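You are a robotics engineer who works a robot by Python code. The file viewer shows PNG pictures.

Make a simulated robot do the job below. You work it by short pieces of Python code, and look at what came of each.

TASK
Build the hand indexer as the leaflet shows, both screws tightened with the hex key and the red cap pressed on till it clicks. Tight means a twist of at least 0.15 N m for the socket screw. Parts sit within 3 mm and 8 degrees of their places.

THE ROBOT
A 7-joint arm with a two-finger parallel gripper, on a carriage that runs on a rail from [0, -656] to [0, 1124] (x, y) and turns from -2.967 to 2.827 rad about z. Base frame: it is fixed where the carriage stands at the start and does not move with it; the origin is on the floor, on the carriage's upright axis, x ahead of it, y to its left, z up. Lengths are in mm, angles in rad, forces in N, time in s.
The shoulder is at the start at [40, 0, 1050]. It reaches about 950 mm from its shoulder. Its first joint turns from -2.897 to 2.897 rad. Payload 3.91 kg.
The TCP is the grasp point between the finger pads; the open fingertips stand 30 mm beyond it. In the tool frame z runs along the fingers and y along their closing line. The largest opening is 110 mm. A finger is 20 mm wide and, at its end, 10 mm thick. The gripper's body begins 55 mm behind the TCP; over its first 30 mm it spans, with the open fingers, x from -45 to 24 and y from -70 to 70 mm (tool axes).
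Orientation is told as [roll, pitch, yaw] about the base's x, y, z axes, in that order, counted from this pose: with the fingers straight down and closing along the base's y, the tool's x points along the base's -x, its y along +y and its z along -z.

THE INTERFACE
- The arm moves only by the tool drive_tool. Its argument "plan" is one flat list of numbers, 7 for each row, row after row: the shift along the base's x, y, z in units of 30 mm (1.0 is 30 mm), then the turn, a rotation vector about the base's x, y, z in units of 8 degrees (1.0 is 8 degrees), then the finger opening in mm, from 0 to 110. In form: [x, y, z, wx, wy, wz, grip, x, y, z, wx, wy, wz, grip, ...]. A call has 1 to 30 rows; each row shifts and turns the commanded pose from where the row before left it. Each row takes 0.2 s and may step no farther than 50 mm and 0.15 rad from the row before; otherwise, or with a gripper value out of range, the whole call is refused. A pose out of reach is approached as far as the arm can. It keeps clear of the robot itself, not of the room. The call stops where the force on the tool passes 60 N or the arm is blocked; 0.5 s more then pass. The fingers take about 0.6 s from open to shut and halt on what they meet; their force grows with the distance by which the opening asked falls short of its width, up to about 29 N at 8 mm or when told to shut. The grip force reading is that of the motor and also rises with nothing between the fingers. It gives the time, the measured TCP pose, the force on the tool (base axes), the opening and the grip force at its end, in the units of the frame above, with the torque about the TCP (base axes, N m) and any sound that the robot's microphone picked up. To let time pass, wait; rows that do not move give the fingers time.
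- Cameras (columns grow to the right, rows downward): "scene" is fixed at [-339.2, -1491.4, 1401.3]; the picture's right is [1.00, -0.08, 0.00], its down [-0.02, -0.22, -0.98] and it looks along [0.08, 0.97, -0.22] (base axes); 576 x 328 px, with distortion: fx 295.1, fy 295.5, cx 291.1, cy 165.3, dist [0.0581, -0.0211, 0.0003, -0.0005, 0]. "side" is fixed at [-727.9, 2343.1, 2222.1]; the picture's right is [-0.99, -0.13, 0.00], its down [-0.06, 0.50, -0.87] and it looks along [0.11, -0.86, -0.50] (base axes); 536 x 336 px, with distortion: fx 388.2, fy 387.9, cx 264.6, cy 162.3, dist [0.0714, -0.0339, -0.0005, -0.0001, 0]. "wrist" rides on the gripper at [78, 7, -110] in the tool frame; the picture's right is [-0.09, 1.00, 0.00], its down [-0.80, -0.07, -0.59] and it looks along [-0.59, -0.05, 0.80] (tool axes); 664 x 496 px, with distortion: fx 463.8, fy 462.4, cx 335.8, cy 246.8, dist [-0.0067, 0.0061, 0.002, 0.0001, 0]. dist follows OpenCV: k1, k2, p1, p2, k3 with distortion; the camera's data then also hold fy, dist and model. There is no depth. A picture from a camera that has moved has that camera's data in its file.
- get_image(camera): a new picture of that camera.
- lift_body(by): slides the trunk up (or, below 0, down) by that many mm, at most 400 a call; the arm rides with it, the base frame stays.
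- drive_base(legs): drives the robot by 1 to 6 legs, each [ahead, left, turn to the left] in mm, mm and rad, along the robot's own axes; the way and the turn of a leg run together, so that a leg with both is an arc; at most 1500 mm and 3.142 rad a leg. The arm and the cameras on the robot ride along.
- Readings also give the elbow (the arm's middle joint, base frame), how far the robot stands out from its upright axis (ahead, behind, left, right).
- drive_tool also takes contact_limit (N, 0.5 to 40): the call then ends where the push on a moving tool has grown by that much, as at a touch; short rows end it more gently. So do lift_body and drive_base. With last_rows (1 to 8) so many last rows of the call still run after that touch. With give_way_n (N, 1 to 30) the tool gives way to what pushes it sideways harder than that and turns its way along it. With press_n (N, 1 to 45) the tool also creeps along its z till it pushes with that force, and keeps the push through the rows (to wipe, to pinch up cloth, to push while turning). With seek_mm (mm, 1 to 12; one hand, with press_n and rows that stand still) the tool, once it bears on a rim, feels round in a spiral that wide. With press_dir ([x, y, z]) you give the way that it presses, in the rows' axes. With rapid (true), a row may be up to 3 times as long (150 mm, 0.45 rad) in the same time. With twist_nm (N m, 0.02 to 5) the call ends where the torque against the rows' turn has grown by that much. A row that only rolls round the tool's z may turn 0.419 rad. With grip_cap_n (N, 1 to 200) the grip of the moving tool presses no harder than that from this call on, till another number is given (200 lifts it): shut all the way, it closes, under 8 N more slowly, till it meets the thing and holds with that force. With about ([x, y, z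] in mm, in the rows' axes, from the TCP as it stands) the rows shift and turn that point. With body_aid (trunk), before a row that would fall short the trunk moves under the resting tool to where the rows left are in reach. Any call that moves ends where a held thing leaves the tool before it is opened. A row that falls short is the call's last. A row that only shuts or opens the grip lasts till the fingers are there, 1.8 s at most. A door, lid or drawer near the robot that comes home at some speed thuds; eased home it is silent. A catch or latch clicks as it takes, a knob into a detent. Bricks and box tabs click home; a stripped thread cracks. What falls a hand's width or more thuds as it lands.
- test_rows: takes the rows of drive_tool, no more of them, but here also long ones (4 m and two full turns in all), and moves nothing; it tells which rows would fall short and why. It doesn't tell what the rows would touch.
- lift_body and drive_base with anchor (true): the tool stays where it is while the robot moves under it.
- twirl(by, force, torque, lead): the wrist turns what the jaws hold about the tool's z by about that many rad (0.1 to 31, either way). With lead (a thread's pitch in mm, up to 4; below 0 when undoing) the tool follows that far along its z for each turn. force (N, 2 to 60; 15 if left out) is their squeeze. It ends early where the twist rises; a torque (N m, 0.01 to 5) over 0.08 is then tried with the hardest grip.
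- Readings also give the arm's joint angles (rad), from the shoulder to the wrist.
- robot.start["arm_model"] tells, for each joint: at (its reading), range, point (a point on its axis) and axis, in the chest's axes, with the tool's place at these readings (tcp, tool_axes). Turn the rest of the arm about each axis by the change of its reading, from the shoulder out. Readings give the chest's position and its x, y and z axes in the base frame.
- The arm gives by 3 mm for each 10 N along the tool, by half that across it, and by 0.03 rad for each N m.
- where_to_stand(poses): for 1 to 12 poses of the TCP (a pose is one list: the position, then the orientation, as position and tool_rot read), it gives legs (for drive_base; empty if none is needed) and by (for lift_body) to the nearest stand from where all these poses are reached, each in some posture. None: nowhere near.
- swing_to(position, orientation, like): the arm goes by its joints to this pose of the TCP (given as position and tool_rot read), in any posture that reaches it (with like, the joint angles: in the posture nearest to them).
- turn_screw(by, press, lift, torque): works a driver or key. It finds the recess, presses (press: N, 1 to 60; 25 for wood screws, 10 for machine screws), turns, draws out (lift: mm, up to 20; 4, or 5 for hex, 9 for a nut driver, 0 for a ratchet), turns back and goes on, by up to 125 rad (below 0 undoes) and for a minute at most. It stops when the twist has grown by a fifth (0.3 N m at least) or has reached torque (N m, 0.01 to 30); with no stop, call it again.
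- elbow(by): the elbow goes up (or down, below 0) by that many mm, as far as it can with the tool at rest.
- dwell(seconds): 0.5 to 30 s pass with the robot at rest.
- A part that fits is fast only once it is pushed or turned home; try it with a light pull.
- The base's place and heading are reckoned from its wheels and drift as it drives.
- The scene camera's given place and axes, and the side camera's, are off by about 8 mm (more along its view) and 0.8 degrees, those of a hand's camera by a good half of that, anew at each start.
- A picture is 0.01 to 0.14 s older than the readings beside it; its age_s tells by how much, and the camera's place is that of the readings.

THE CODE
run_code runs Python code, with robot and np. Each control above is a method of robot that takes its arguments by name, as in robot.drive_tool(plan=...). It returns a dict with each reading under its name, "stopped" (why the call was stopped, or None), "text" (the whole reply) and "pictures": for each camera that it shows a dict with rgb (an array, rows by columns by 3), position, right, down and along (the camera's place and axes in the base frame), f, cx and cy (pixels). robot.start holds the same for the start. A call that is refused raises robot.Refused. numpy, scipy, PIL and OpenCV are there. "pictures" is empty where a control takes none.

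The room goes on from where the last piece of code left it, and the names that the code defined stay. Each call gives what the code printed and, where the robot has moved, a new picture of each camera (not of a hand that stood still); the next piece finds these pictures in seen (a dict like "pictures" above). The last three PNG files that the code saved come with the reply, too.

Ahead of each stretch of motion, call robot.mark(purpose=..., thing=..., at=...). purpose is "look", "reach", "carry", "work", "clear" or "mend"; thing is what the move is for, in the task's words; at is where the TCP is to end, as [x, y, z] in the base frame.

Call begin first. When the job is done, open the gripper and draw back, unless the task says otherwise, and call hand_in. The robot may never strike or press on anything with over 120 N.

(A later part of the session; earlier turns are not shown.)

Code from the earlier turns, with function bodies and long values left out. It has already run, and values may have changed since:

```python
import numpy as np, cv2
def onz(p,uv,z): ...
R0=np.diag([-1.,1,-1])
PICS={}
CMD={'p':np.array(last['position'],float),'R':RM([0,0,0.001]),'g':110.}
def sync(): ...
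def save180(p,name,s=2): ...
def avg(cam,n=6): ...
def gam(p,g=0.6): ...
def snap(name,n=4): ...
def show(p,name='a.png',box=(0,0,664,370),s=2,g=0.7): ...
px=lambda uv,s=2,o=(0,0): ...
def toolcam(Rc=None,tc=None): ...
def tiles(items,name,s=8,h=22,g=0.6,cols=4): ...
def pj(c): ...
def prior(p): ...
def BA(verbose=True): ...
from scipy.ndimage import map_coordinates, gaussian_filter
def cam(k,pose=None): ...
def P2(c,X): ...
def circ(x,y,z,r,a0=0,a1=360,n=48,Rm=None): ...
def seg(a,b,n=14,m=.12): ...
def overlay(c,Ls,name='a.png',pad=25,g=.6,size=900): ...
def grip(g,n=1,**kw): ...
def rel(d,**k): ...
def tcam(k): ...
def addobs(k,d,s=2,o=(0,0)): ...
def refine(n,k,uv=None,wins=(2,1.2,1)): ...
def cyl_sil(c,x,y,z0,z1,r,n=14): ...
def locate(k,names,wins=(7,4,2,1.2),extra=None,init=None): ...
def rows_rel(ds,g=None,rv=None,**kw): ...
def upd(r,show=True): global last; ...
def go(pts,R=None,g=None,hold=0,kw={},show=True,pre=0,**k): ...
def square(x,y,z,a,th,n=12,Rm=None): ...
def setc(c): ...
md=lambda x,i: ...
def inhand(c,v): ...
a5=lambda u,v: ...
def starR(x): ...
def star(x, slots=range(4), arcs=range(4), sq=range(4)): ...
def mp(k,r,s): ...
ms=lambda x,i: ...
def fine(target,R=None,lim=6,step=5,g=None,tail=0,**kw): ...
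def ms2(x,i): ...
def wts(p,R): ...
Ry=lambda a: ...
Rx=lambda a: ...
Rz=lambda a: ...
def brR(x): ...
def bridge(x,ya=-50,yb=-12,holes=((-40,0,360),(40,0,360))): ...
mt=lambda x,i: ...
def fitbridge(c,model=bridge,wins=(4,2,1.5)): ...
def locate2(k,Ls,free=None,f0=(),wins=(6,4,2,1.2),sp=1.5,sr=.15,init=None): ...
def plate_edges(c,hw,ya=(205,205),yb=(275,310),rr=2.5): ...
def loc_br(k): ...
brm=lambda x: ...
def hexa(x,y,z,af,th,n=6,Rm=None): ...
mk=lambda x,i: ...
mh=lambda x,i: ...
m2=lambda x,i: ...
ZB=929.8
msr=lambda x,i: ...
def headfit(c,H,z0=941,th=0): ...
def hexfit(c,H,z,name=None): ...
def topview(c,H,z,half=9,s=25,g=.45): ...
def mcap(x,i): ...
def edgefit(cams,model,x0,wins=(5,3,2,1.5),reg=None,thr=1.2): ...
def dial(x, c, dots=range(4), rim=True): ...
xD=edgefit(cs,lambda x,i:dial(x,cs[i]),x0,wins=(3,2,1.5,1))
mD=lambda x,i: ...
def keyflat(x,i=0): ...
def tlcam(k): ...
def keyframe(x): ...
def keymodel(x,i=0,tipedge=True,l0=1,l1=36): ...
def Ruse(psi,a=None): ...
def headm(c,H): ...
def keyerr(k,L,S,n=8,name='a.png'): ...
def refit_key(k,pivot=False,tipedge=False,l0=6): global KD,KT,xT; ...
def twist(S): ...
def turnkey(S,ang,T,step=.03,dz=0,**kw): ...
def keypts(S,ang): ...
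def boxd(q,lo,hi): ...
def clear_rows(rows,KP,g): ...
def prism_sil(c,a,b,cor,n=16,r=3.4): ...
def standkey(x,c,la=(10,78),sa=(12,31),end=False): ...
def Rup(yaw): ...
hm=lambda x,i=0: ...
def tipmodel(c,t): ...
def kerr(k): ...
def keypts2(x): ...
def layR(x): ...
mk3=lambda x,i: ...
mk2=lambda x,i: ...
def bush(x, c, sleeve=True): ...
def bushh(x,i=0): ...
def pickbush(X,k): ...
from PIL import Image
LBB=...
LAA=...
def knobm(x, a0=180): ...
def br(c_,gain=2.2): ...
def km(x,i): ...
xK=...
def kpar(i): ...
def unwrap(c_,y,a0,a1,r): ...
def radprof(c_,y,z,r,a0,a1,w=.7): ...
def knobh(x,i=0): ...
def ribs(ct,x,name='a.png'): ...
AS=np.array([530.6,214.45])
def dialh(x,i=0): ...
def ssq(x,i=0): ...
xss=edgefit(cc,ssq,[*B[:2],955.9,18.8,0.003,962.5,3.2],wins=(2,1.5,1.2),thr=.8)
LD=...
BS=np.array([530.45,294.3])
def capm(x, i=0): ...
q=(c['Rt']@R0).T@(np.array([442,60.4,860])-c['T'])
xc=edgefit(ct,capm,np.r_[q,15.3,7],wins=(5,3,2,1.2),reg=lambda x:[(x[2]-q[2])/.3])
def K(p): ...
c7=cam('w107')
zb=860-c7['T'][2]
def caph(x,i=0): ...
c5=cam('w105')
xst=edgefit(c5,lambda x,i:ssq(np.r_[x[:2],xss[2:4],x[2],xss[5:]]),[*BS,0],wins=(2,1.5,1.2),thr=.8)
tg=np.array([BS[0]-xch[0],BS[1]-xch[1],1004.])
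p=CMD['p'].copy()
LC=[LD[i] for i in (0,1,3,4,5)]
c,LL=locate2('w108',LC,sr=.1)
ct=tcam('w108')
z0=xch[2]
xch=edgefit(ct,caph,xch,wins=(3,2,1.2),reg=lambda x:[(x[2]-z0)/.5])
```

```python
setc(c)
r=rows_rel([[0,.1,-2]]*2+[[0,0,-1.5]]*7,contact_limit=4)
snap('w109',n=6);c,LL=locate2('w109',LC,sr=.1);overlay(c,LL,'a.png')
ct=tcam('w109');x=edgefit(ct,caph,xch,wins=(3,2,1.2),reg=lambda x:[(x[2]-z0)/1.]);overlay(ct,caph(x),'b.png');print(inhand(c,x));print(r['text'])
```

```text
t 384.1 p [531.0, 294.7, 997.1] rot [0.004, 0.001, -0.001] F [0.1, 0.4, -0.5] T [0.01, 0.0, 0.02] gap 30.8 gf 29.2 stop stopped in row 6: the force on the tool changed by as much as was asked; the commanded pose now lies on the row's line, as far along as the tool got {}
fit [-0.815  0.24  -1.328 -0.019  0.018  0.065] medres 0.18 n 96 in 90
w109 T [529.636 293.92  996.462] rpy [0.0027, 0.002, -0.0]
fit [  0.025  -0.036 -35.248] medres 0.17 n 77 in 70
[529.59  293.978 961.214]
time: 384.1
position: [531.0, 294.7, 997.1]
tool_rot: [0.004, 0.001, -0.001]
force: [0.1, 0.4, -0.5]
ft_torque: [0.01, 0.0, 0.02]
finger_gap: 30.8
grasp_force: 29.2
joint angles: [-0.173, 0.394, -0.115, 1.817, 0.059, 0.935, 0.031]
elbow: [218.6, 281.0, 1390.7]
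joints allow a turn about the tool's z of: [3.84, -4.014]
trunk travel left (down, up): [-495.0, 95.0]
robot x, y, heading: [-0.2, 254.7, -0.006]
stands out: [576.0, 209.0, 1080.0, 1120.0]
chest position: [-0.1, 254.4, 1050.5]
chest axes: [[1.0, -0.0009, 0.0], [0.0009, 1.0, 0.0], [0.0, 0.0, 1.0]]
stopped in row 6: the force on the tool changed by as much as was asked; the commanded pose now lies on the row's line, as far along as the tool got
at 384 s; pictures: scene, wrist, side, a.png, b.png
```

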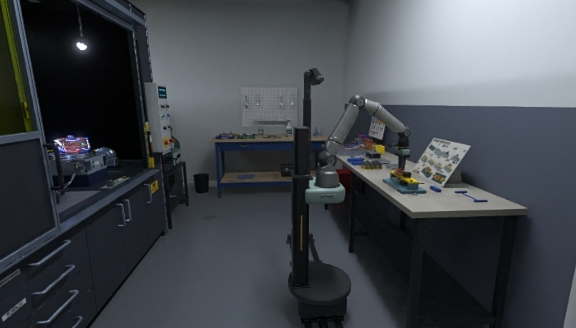

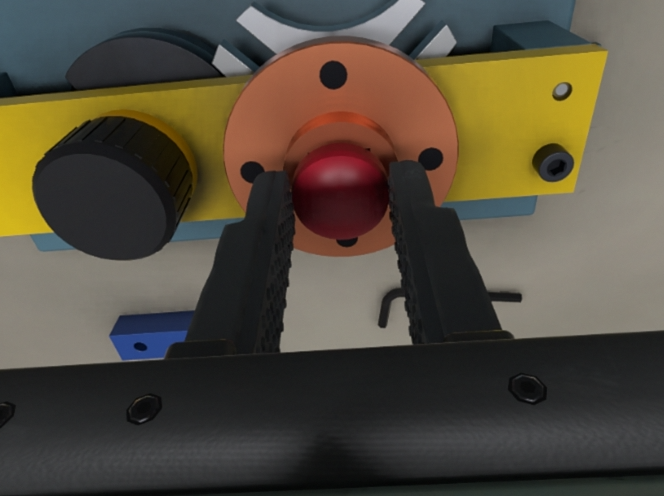

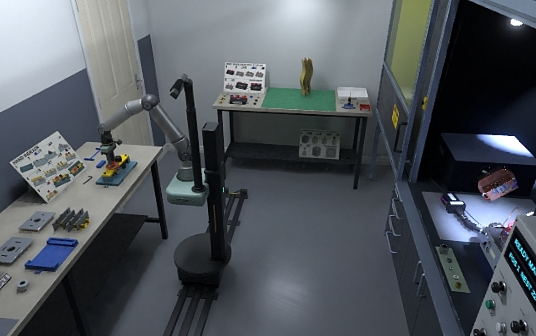

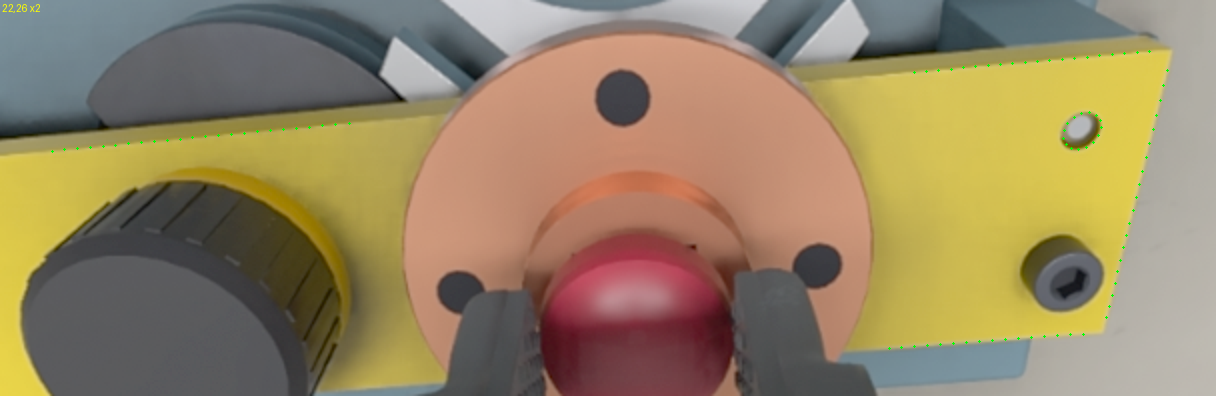

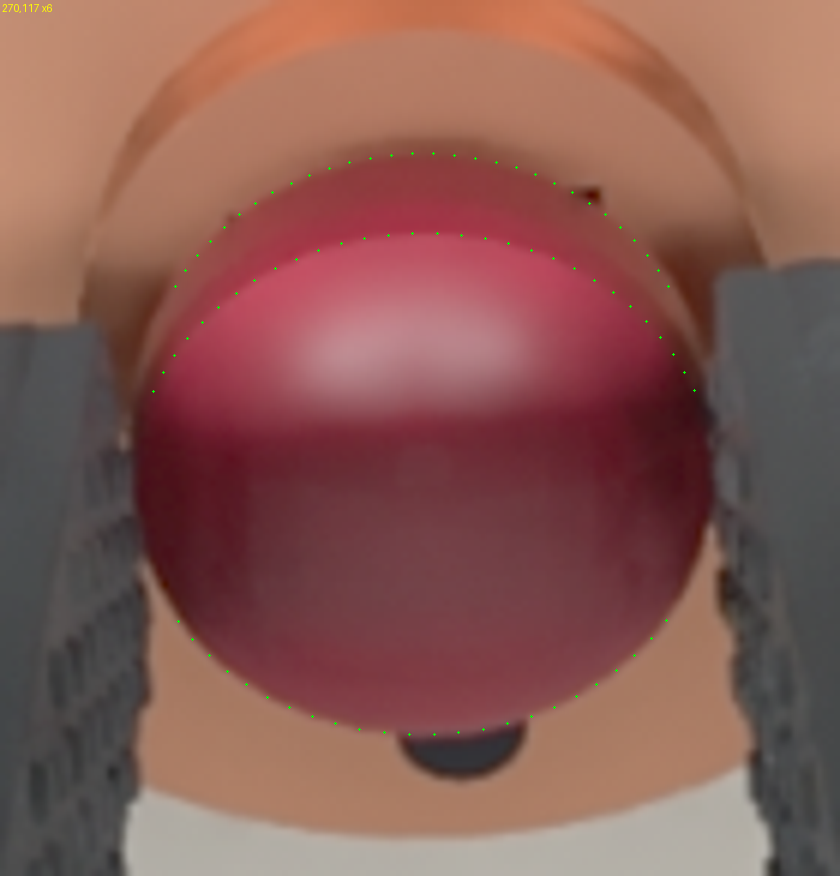

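```python
robot.mark(purpose='work',thing='red cap',at=[530.3,294.1,991])
setc(c)
r=rows_rel([[.6,.15,-.3]]+[[0,0,-1.25]]*12,contact_limit=25)
snap('w110',n=6);c,LL=locate2('w110',LC,sr=.1);overlay(c,LL,'a.png')
ct=tcam('w110');x=edgefit(ct,caph,xch,wins=(6,3,2,1.2),reg=lambda x:[(x[2]-z0)/3.]);overlay(ct,caph(x),'b.png');print(inhand(c,x));print(r['text'])
```

```text
t 387.0 p [530.3, 293.6, 992.1] rot [0.005, -0.004, -0.001] F [-3.2, 1.7, 22.7] T [0.02, 0.07, 0.0] gap 30.9 gf 28.8 stop None {'heard': 'snap'}
fit [-0.121 -0.483 -0.488 -0.012  0.007  0.005] medres 0.17 n 96 in 89
w110 T [529.893 293.773 991.446] rpy [0.0049, -0.0039, -0.0001]
fit [  0.357  -0.059 -35.298] medres 0.19 n 81 in 72
[530.387 293.888 956.15 ]
time: 387.0
position: [530.3, 293.6, 992.1]
tool_rot: [0.005, -0.004, -0.001]
force: [-3.2, 1.7, 22.7]
ft_torque: [0.02, 0.07, 0.0]
finger_gap: 30.9
grasp_force: 28.8
joint angles: [-0.169, 0.403, -0.113, 1.824, 0.063, 0.916, 0.028]
elbow: [222.8, 283.1, 1381.5]
joints allow a turn about the tool's z of: [3.84, -4.014]
trunk travel left (down, up): [-495.0, 95.0]
robot x, y, heading: [-0.2, 254.7, -0.005]
stands out: [575.0, 209.0, 1080.0, 1120.0]
chest position: [-1.2, 254.7, 1050.6]
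chest axes: [[1.0, -0.0009, 0.0012], [0.0009, 1.0, 0.0], [-0.0012, 0.0, 1.0]]
heard: snap
at 387 s; pictures: scene, wrist, side, a.png, b.png
```

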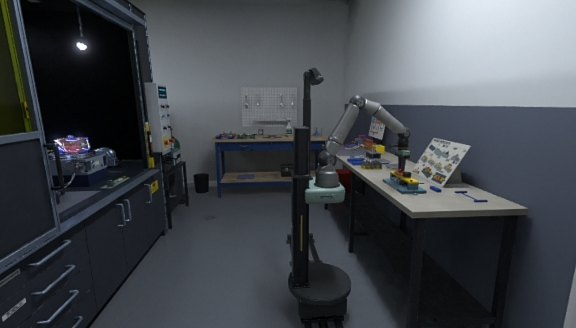

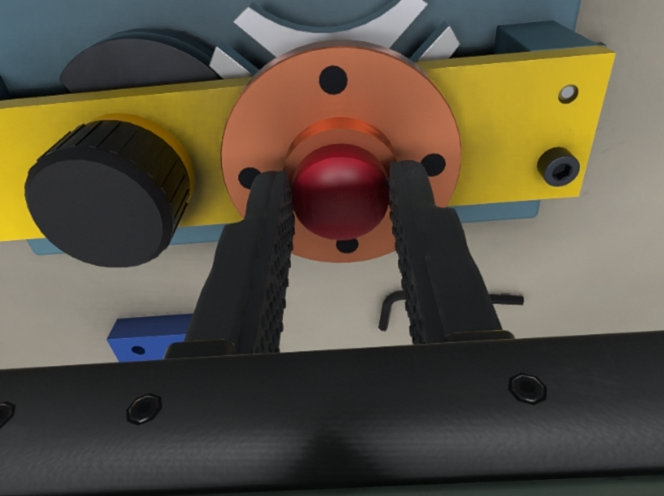

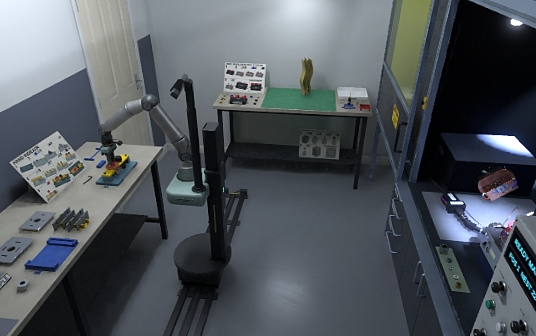

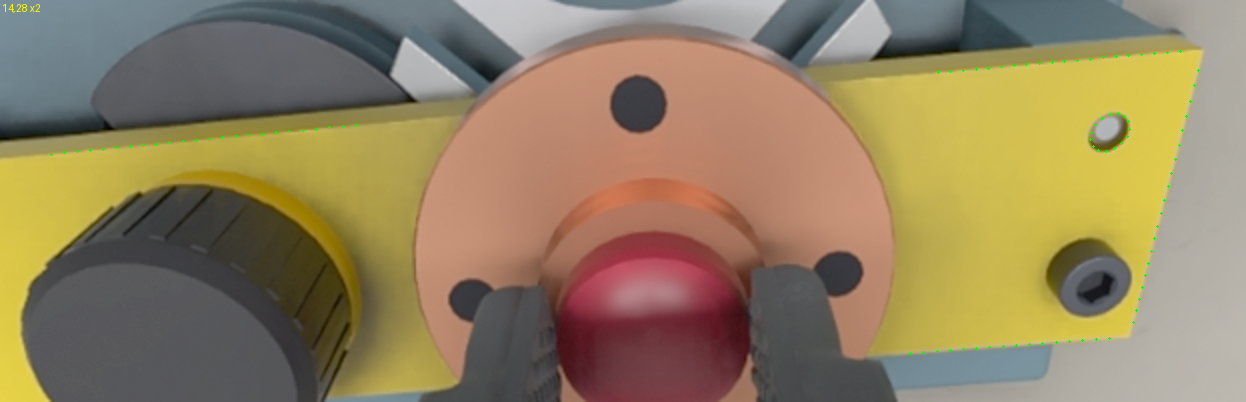

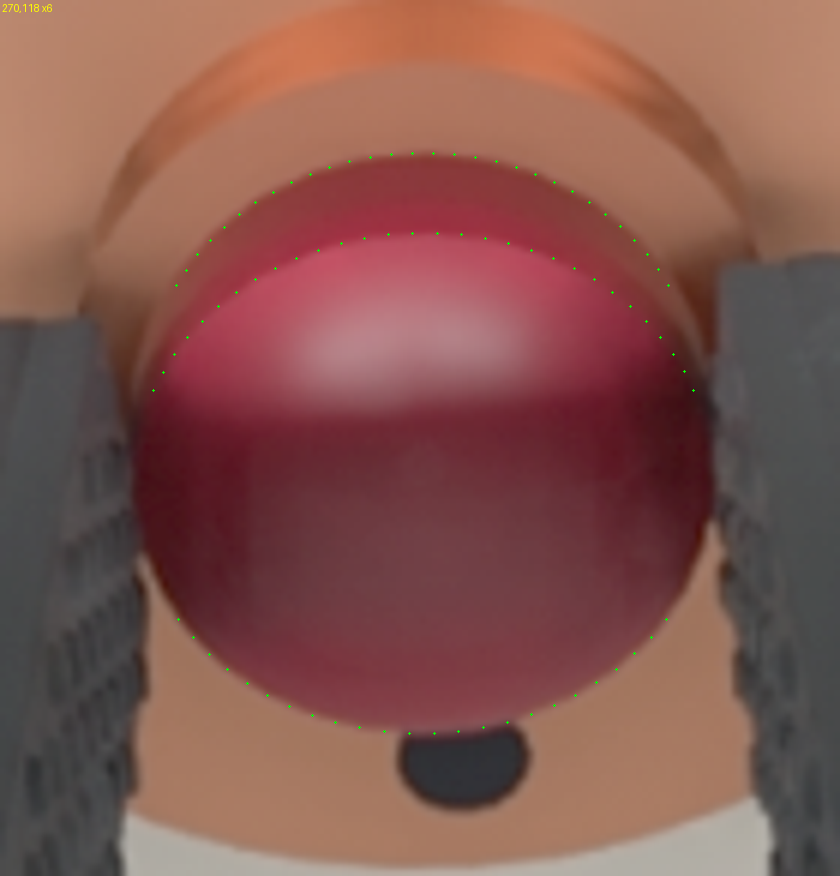

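```python
r=rows_rel([[0,0,3]]*3+[[0,0,1.5],[0,0,1.2],[0,0,0],[0,0,0],[0,0,0]])
snap('w111',n=6);c,LL=locate2('w111',LC,sr=.1)
ct=tcam('w111');x=edgefit(ct,caph,xch,wins=(4,2,1.2),reg=lambda x:[(x[2]-z0)/3.]);overlay(ct,caph(x),'b.png');print(inhand(c,x))
```

```text
t 388.6 p [531.1, 294.4, 993.5] rot [0.001, 0.006, -0.003] F [-3.0, -1.0, -3.4] T [-0.06, 0.08, 0.02] gap 30.8 gf 29.0 stop None {'mean force': [-2.14, -1.05, -4.57]}
fit [-0.883 -0.043 -1.643 -0.028  0.022  0.213] medres 0.18 n 96 in 90
w111 T [530.363 294.004 991.599] rpy [0.0001, 0.0059, -0.0006]
fit [  0.161  -0.041 -34.579] medres 0.18 n 83 in 78
[530.32  293.966 957.02 ]
at 389 s; pictures: scene, wrist, side, b.png
```

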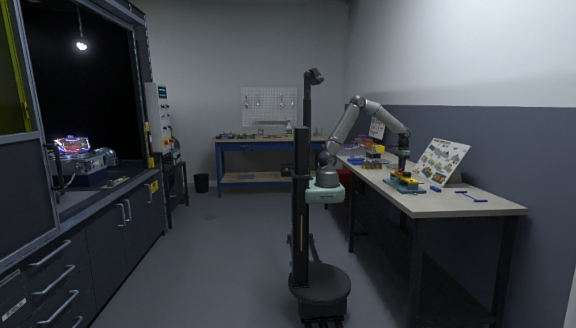

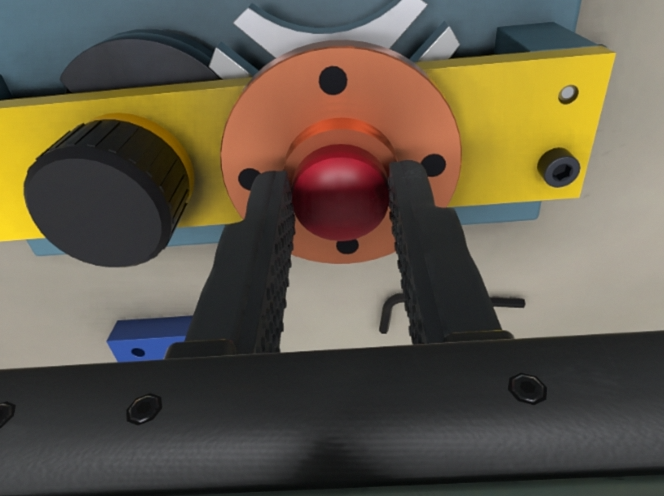

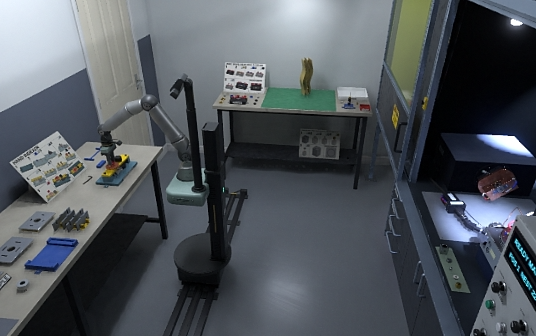

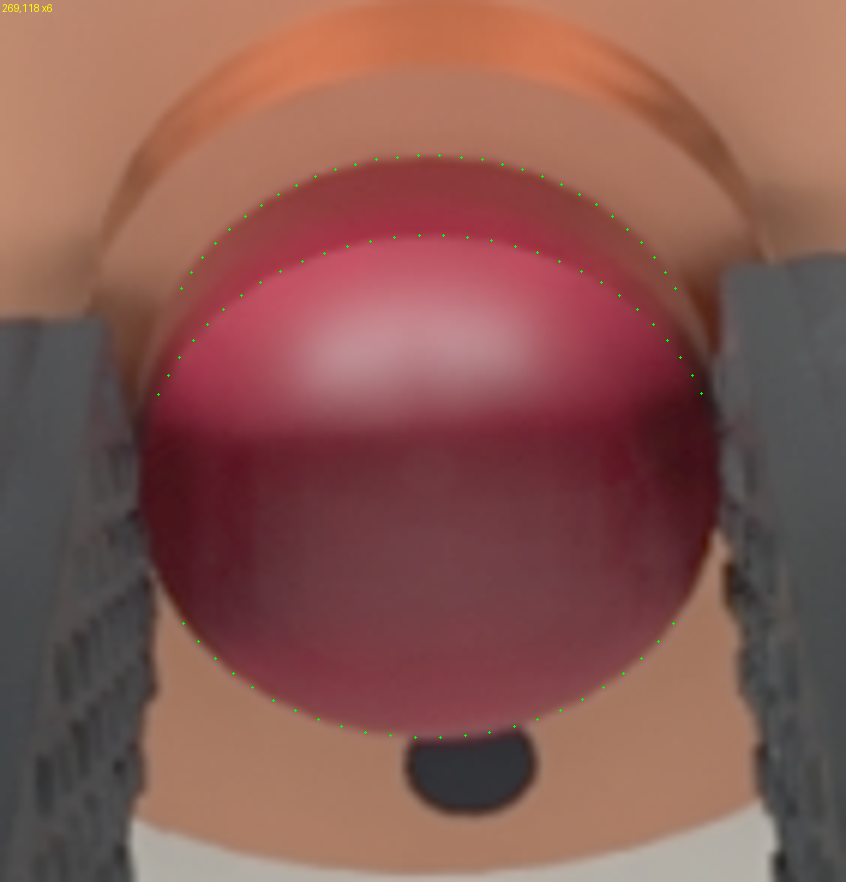

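```python
robot.mark(purpose='clear',thing='red cap',at=[520,254,1085])
grip(50);sync();p=CMD['p'].copy()
go([[p[0],p[1],1035],[520,254,1085]],R=R0,g=100,hold=1)
snap('w112',n=8)
Image.fromarray(gam(PICS['w112'],.7)).resize((1328,992),Image.BICUBIC).save('a.png')
LF=[seg([502.55,123,ZB],[502.55,255,ZB],50,0),seg([502.55,335,ZB],[502.55,385,ZB],20,0),seg([558.55,123,ZB],[558.55,180,ZB],20,0),seg([558.55,345,ZB],[558.55,385,ZB],16,0),seg([506,388.9,ZB],[555,388.9,ZB],20,0),seg([506,119.5,ZB],[555,119.5,ZB],20,0),LBB[-1],LAA[-1]]
c,LL=locate2('w112',LF,sr=.1);ct=c
xk=edgefit(br(c),knobh,[*AS,964.3],wins=(3,2,1.2),thr=.8)
xd=edgefit(c,lambda x,i:dial(np.r_[x[:6],xD[6:]],c)[:5],[*BS,945.5,0,0,0],wins=(3,2,1.2),reg=lambda x:[x[3]/.01,x[4]/.01])
xcp=edgefit(c,caph,[*BS,956.2],wins=(3,2,1.2),reg=lambda x:[(x[0]-BS[0])/.3])
overlay(c,LF+knobh(xk)+dial(np.r_[xd,xD[6:]],c)[:5]+caph(xcp),'b.png',size=1300)
```

```text
t 389.6 p [531.1, 294.3, 993.7] rot [0.0, 0.004, -0.001] F [-0.9, -0.3, 0.6] T [-0.04, 0.0, 0.02] gap 50.3 gf 0.1 stop None {'mean force': [-0.14, -0.27, -0.42]}
t 391.0 p [517.5, 254.5, 1084.1] rot [0.0, -0.004, 0.005] F [0.1, -0.6, 0.0] T [-0.01, -0.02, -0.02] gap 99.8 gf 0.1 stop None {}
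fit [-0.114 -0.348 -1.794 -0.011  0.009  0.048] medres 0.08 n 178 in 173
w112 T [ 516.893  254.895 1082.145] rpy [-0.0007, -0.0036, 0.0056]
fit [529.525 214.532 967.149] medres 0.30 n 104 in 89
fit [529.777 294.394 945.839   0.002  -0.003  -0.004] medres 0.30 n 85 in 77
fit [529.051 293.734 957.688] medres 0.12 n 82 in 74
at 391 s; pictures: scene, wrist, side, a.png, b.png
```

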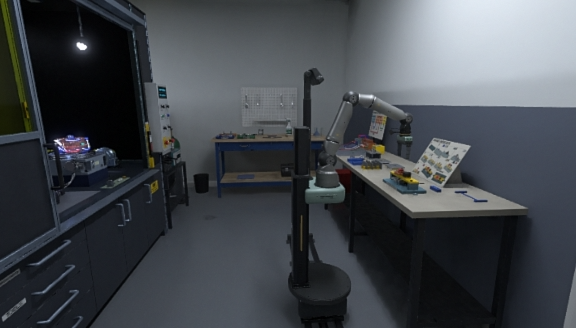

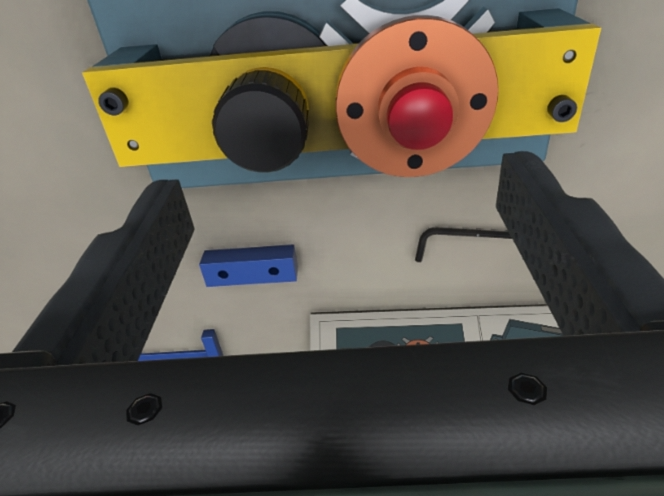

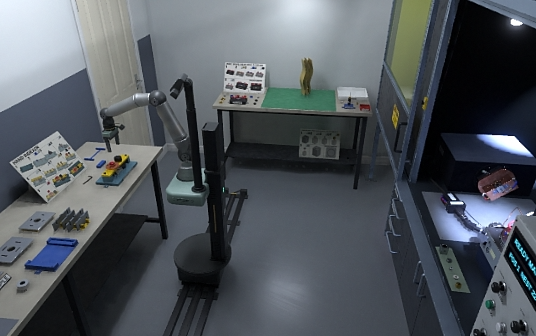

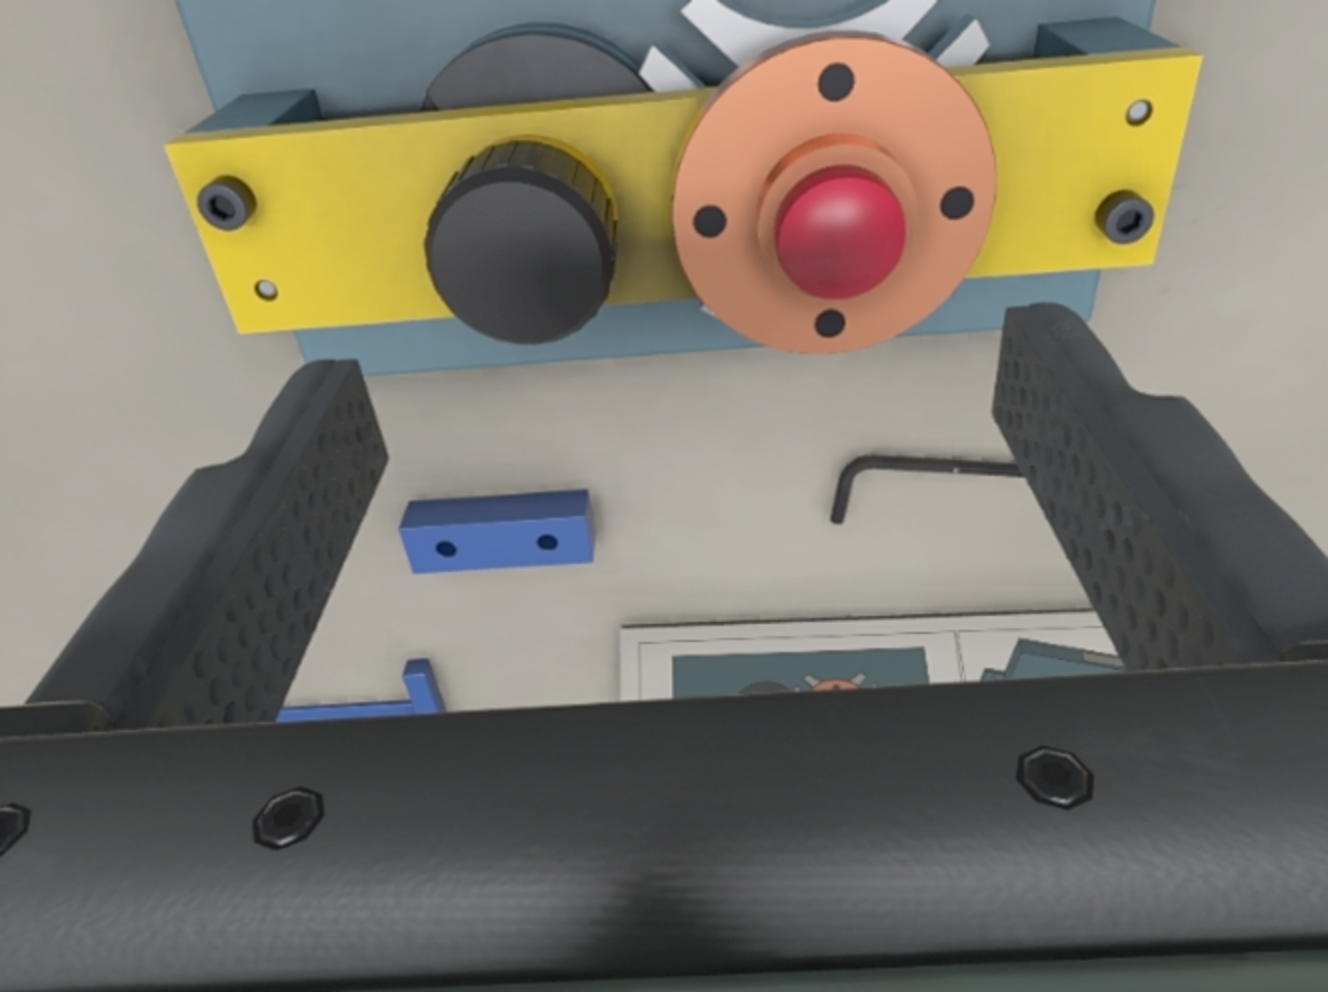

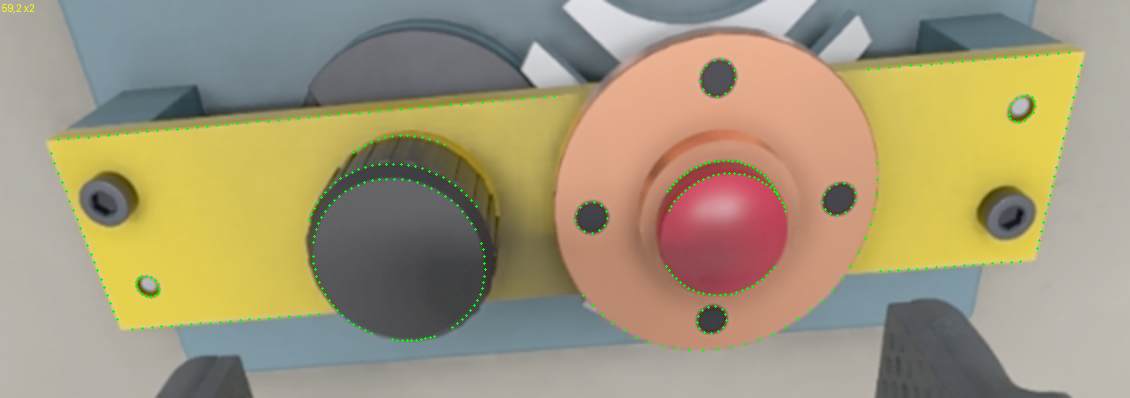

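```python
ks=['w102','w104','w108','w111','w112'];cc=[br(cam(k),1.6) for k in ks]
aa=[np.degrees(np.arctan2(*(c_['position'][:2]-AS)[::-1])) for c_ in cc]
mk=lambda x,i:knobm(np.r_[x[:3],xK[3:7]],aa[i])[:6]
xk=edgefit(cc,mk,[*AS,964.5],wins=(3,2,1.2),thr=.8);overlay(cc[3],mk(xk,3),'b.png');print('knob bottom',xk[2]-xK[6])
xcp=edgefit([cam('w111'),cam('w112')],caph,[*BS,956.2],wins=(3,2,1.2))
def tv(k,z):
    c_=cam(k);X,Y=np.meshgrid(np.arange(470,540,.2),np.arange(150,280,.2),indexing='ij');U=P2(c_,np.stack([X,Y,X*0+z],-1).reshape(-1,3))
    return np.stack([map_coordinates(gam(c_,.5)[...,ch].astype(float),[U[:,1],U[:,0]],order=1).reshape(X.shape) for ch in range(3)],-1)
Image.fromarray(np.clip(np.vstack([np.hstack([tv('w84',905),tv('w108',905)]),np.hstack([tv('w90',905),tv('w112',905)])]),0,255).astype(np.uint8)).save('a.png')
```

```text
fit [530.07  214.121 964.867] medres 0.34 n 516 in 354
knob bottom 939.0613500383364
fit [530.121 294.073 957.425] medres 0.47 n 124 in 75
at 391 s; pictures: b.png, a.png
```

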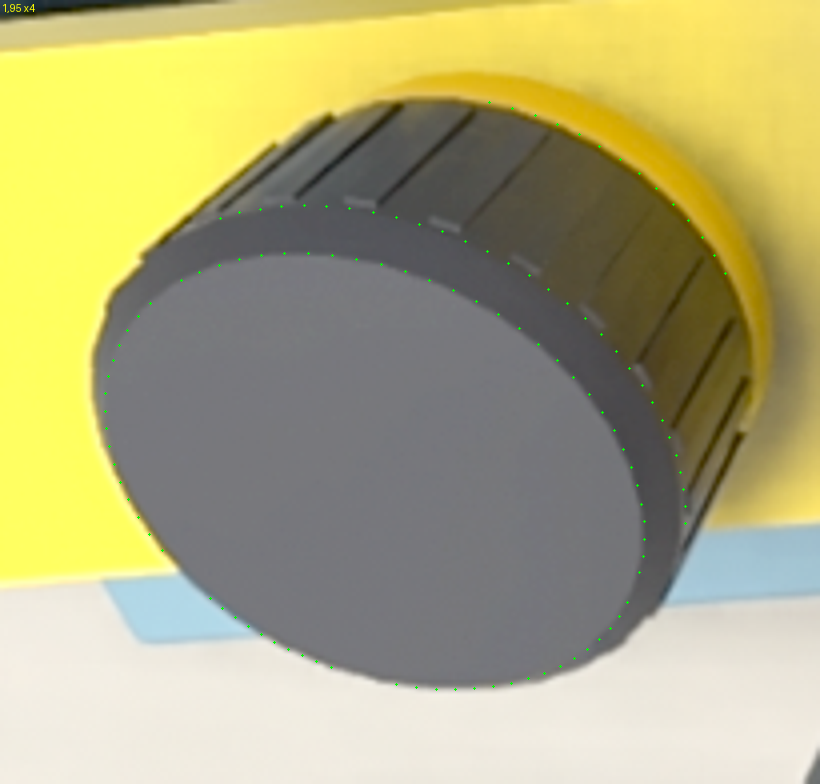

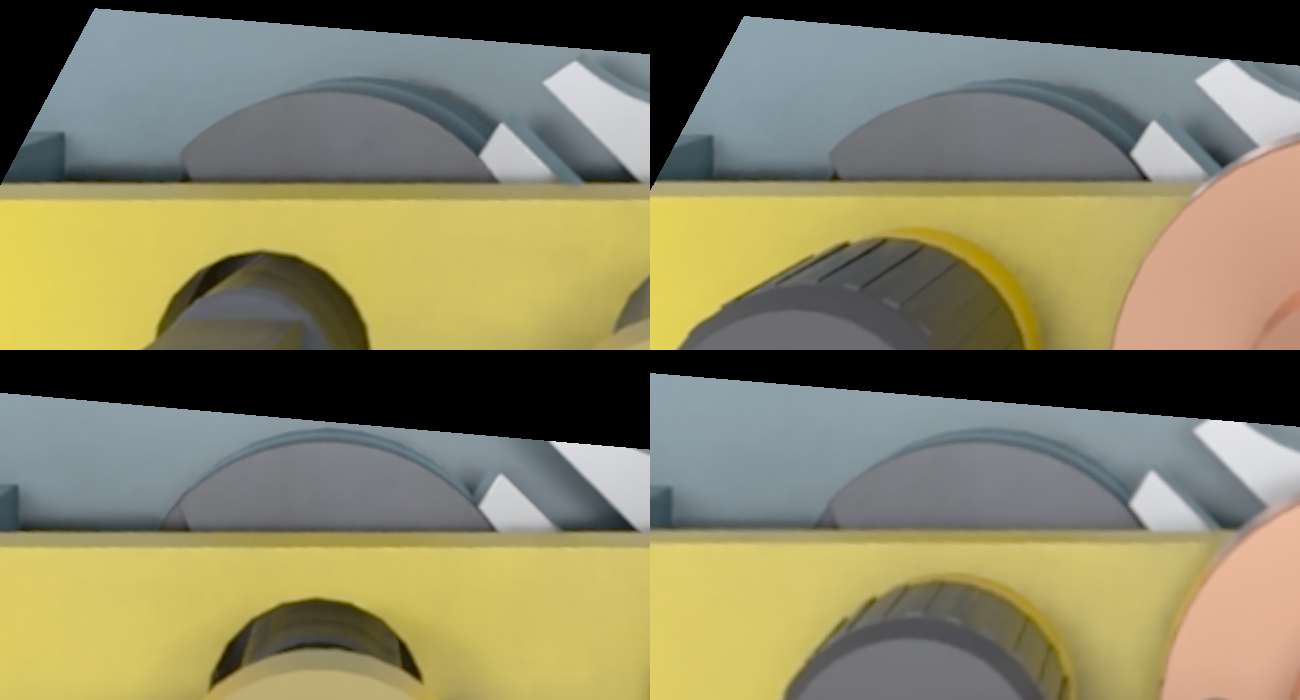

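Request:
hand_in()

```text
Handed in.
```

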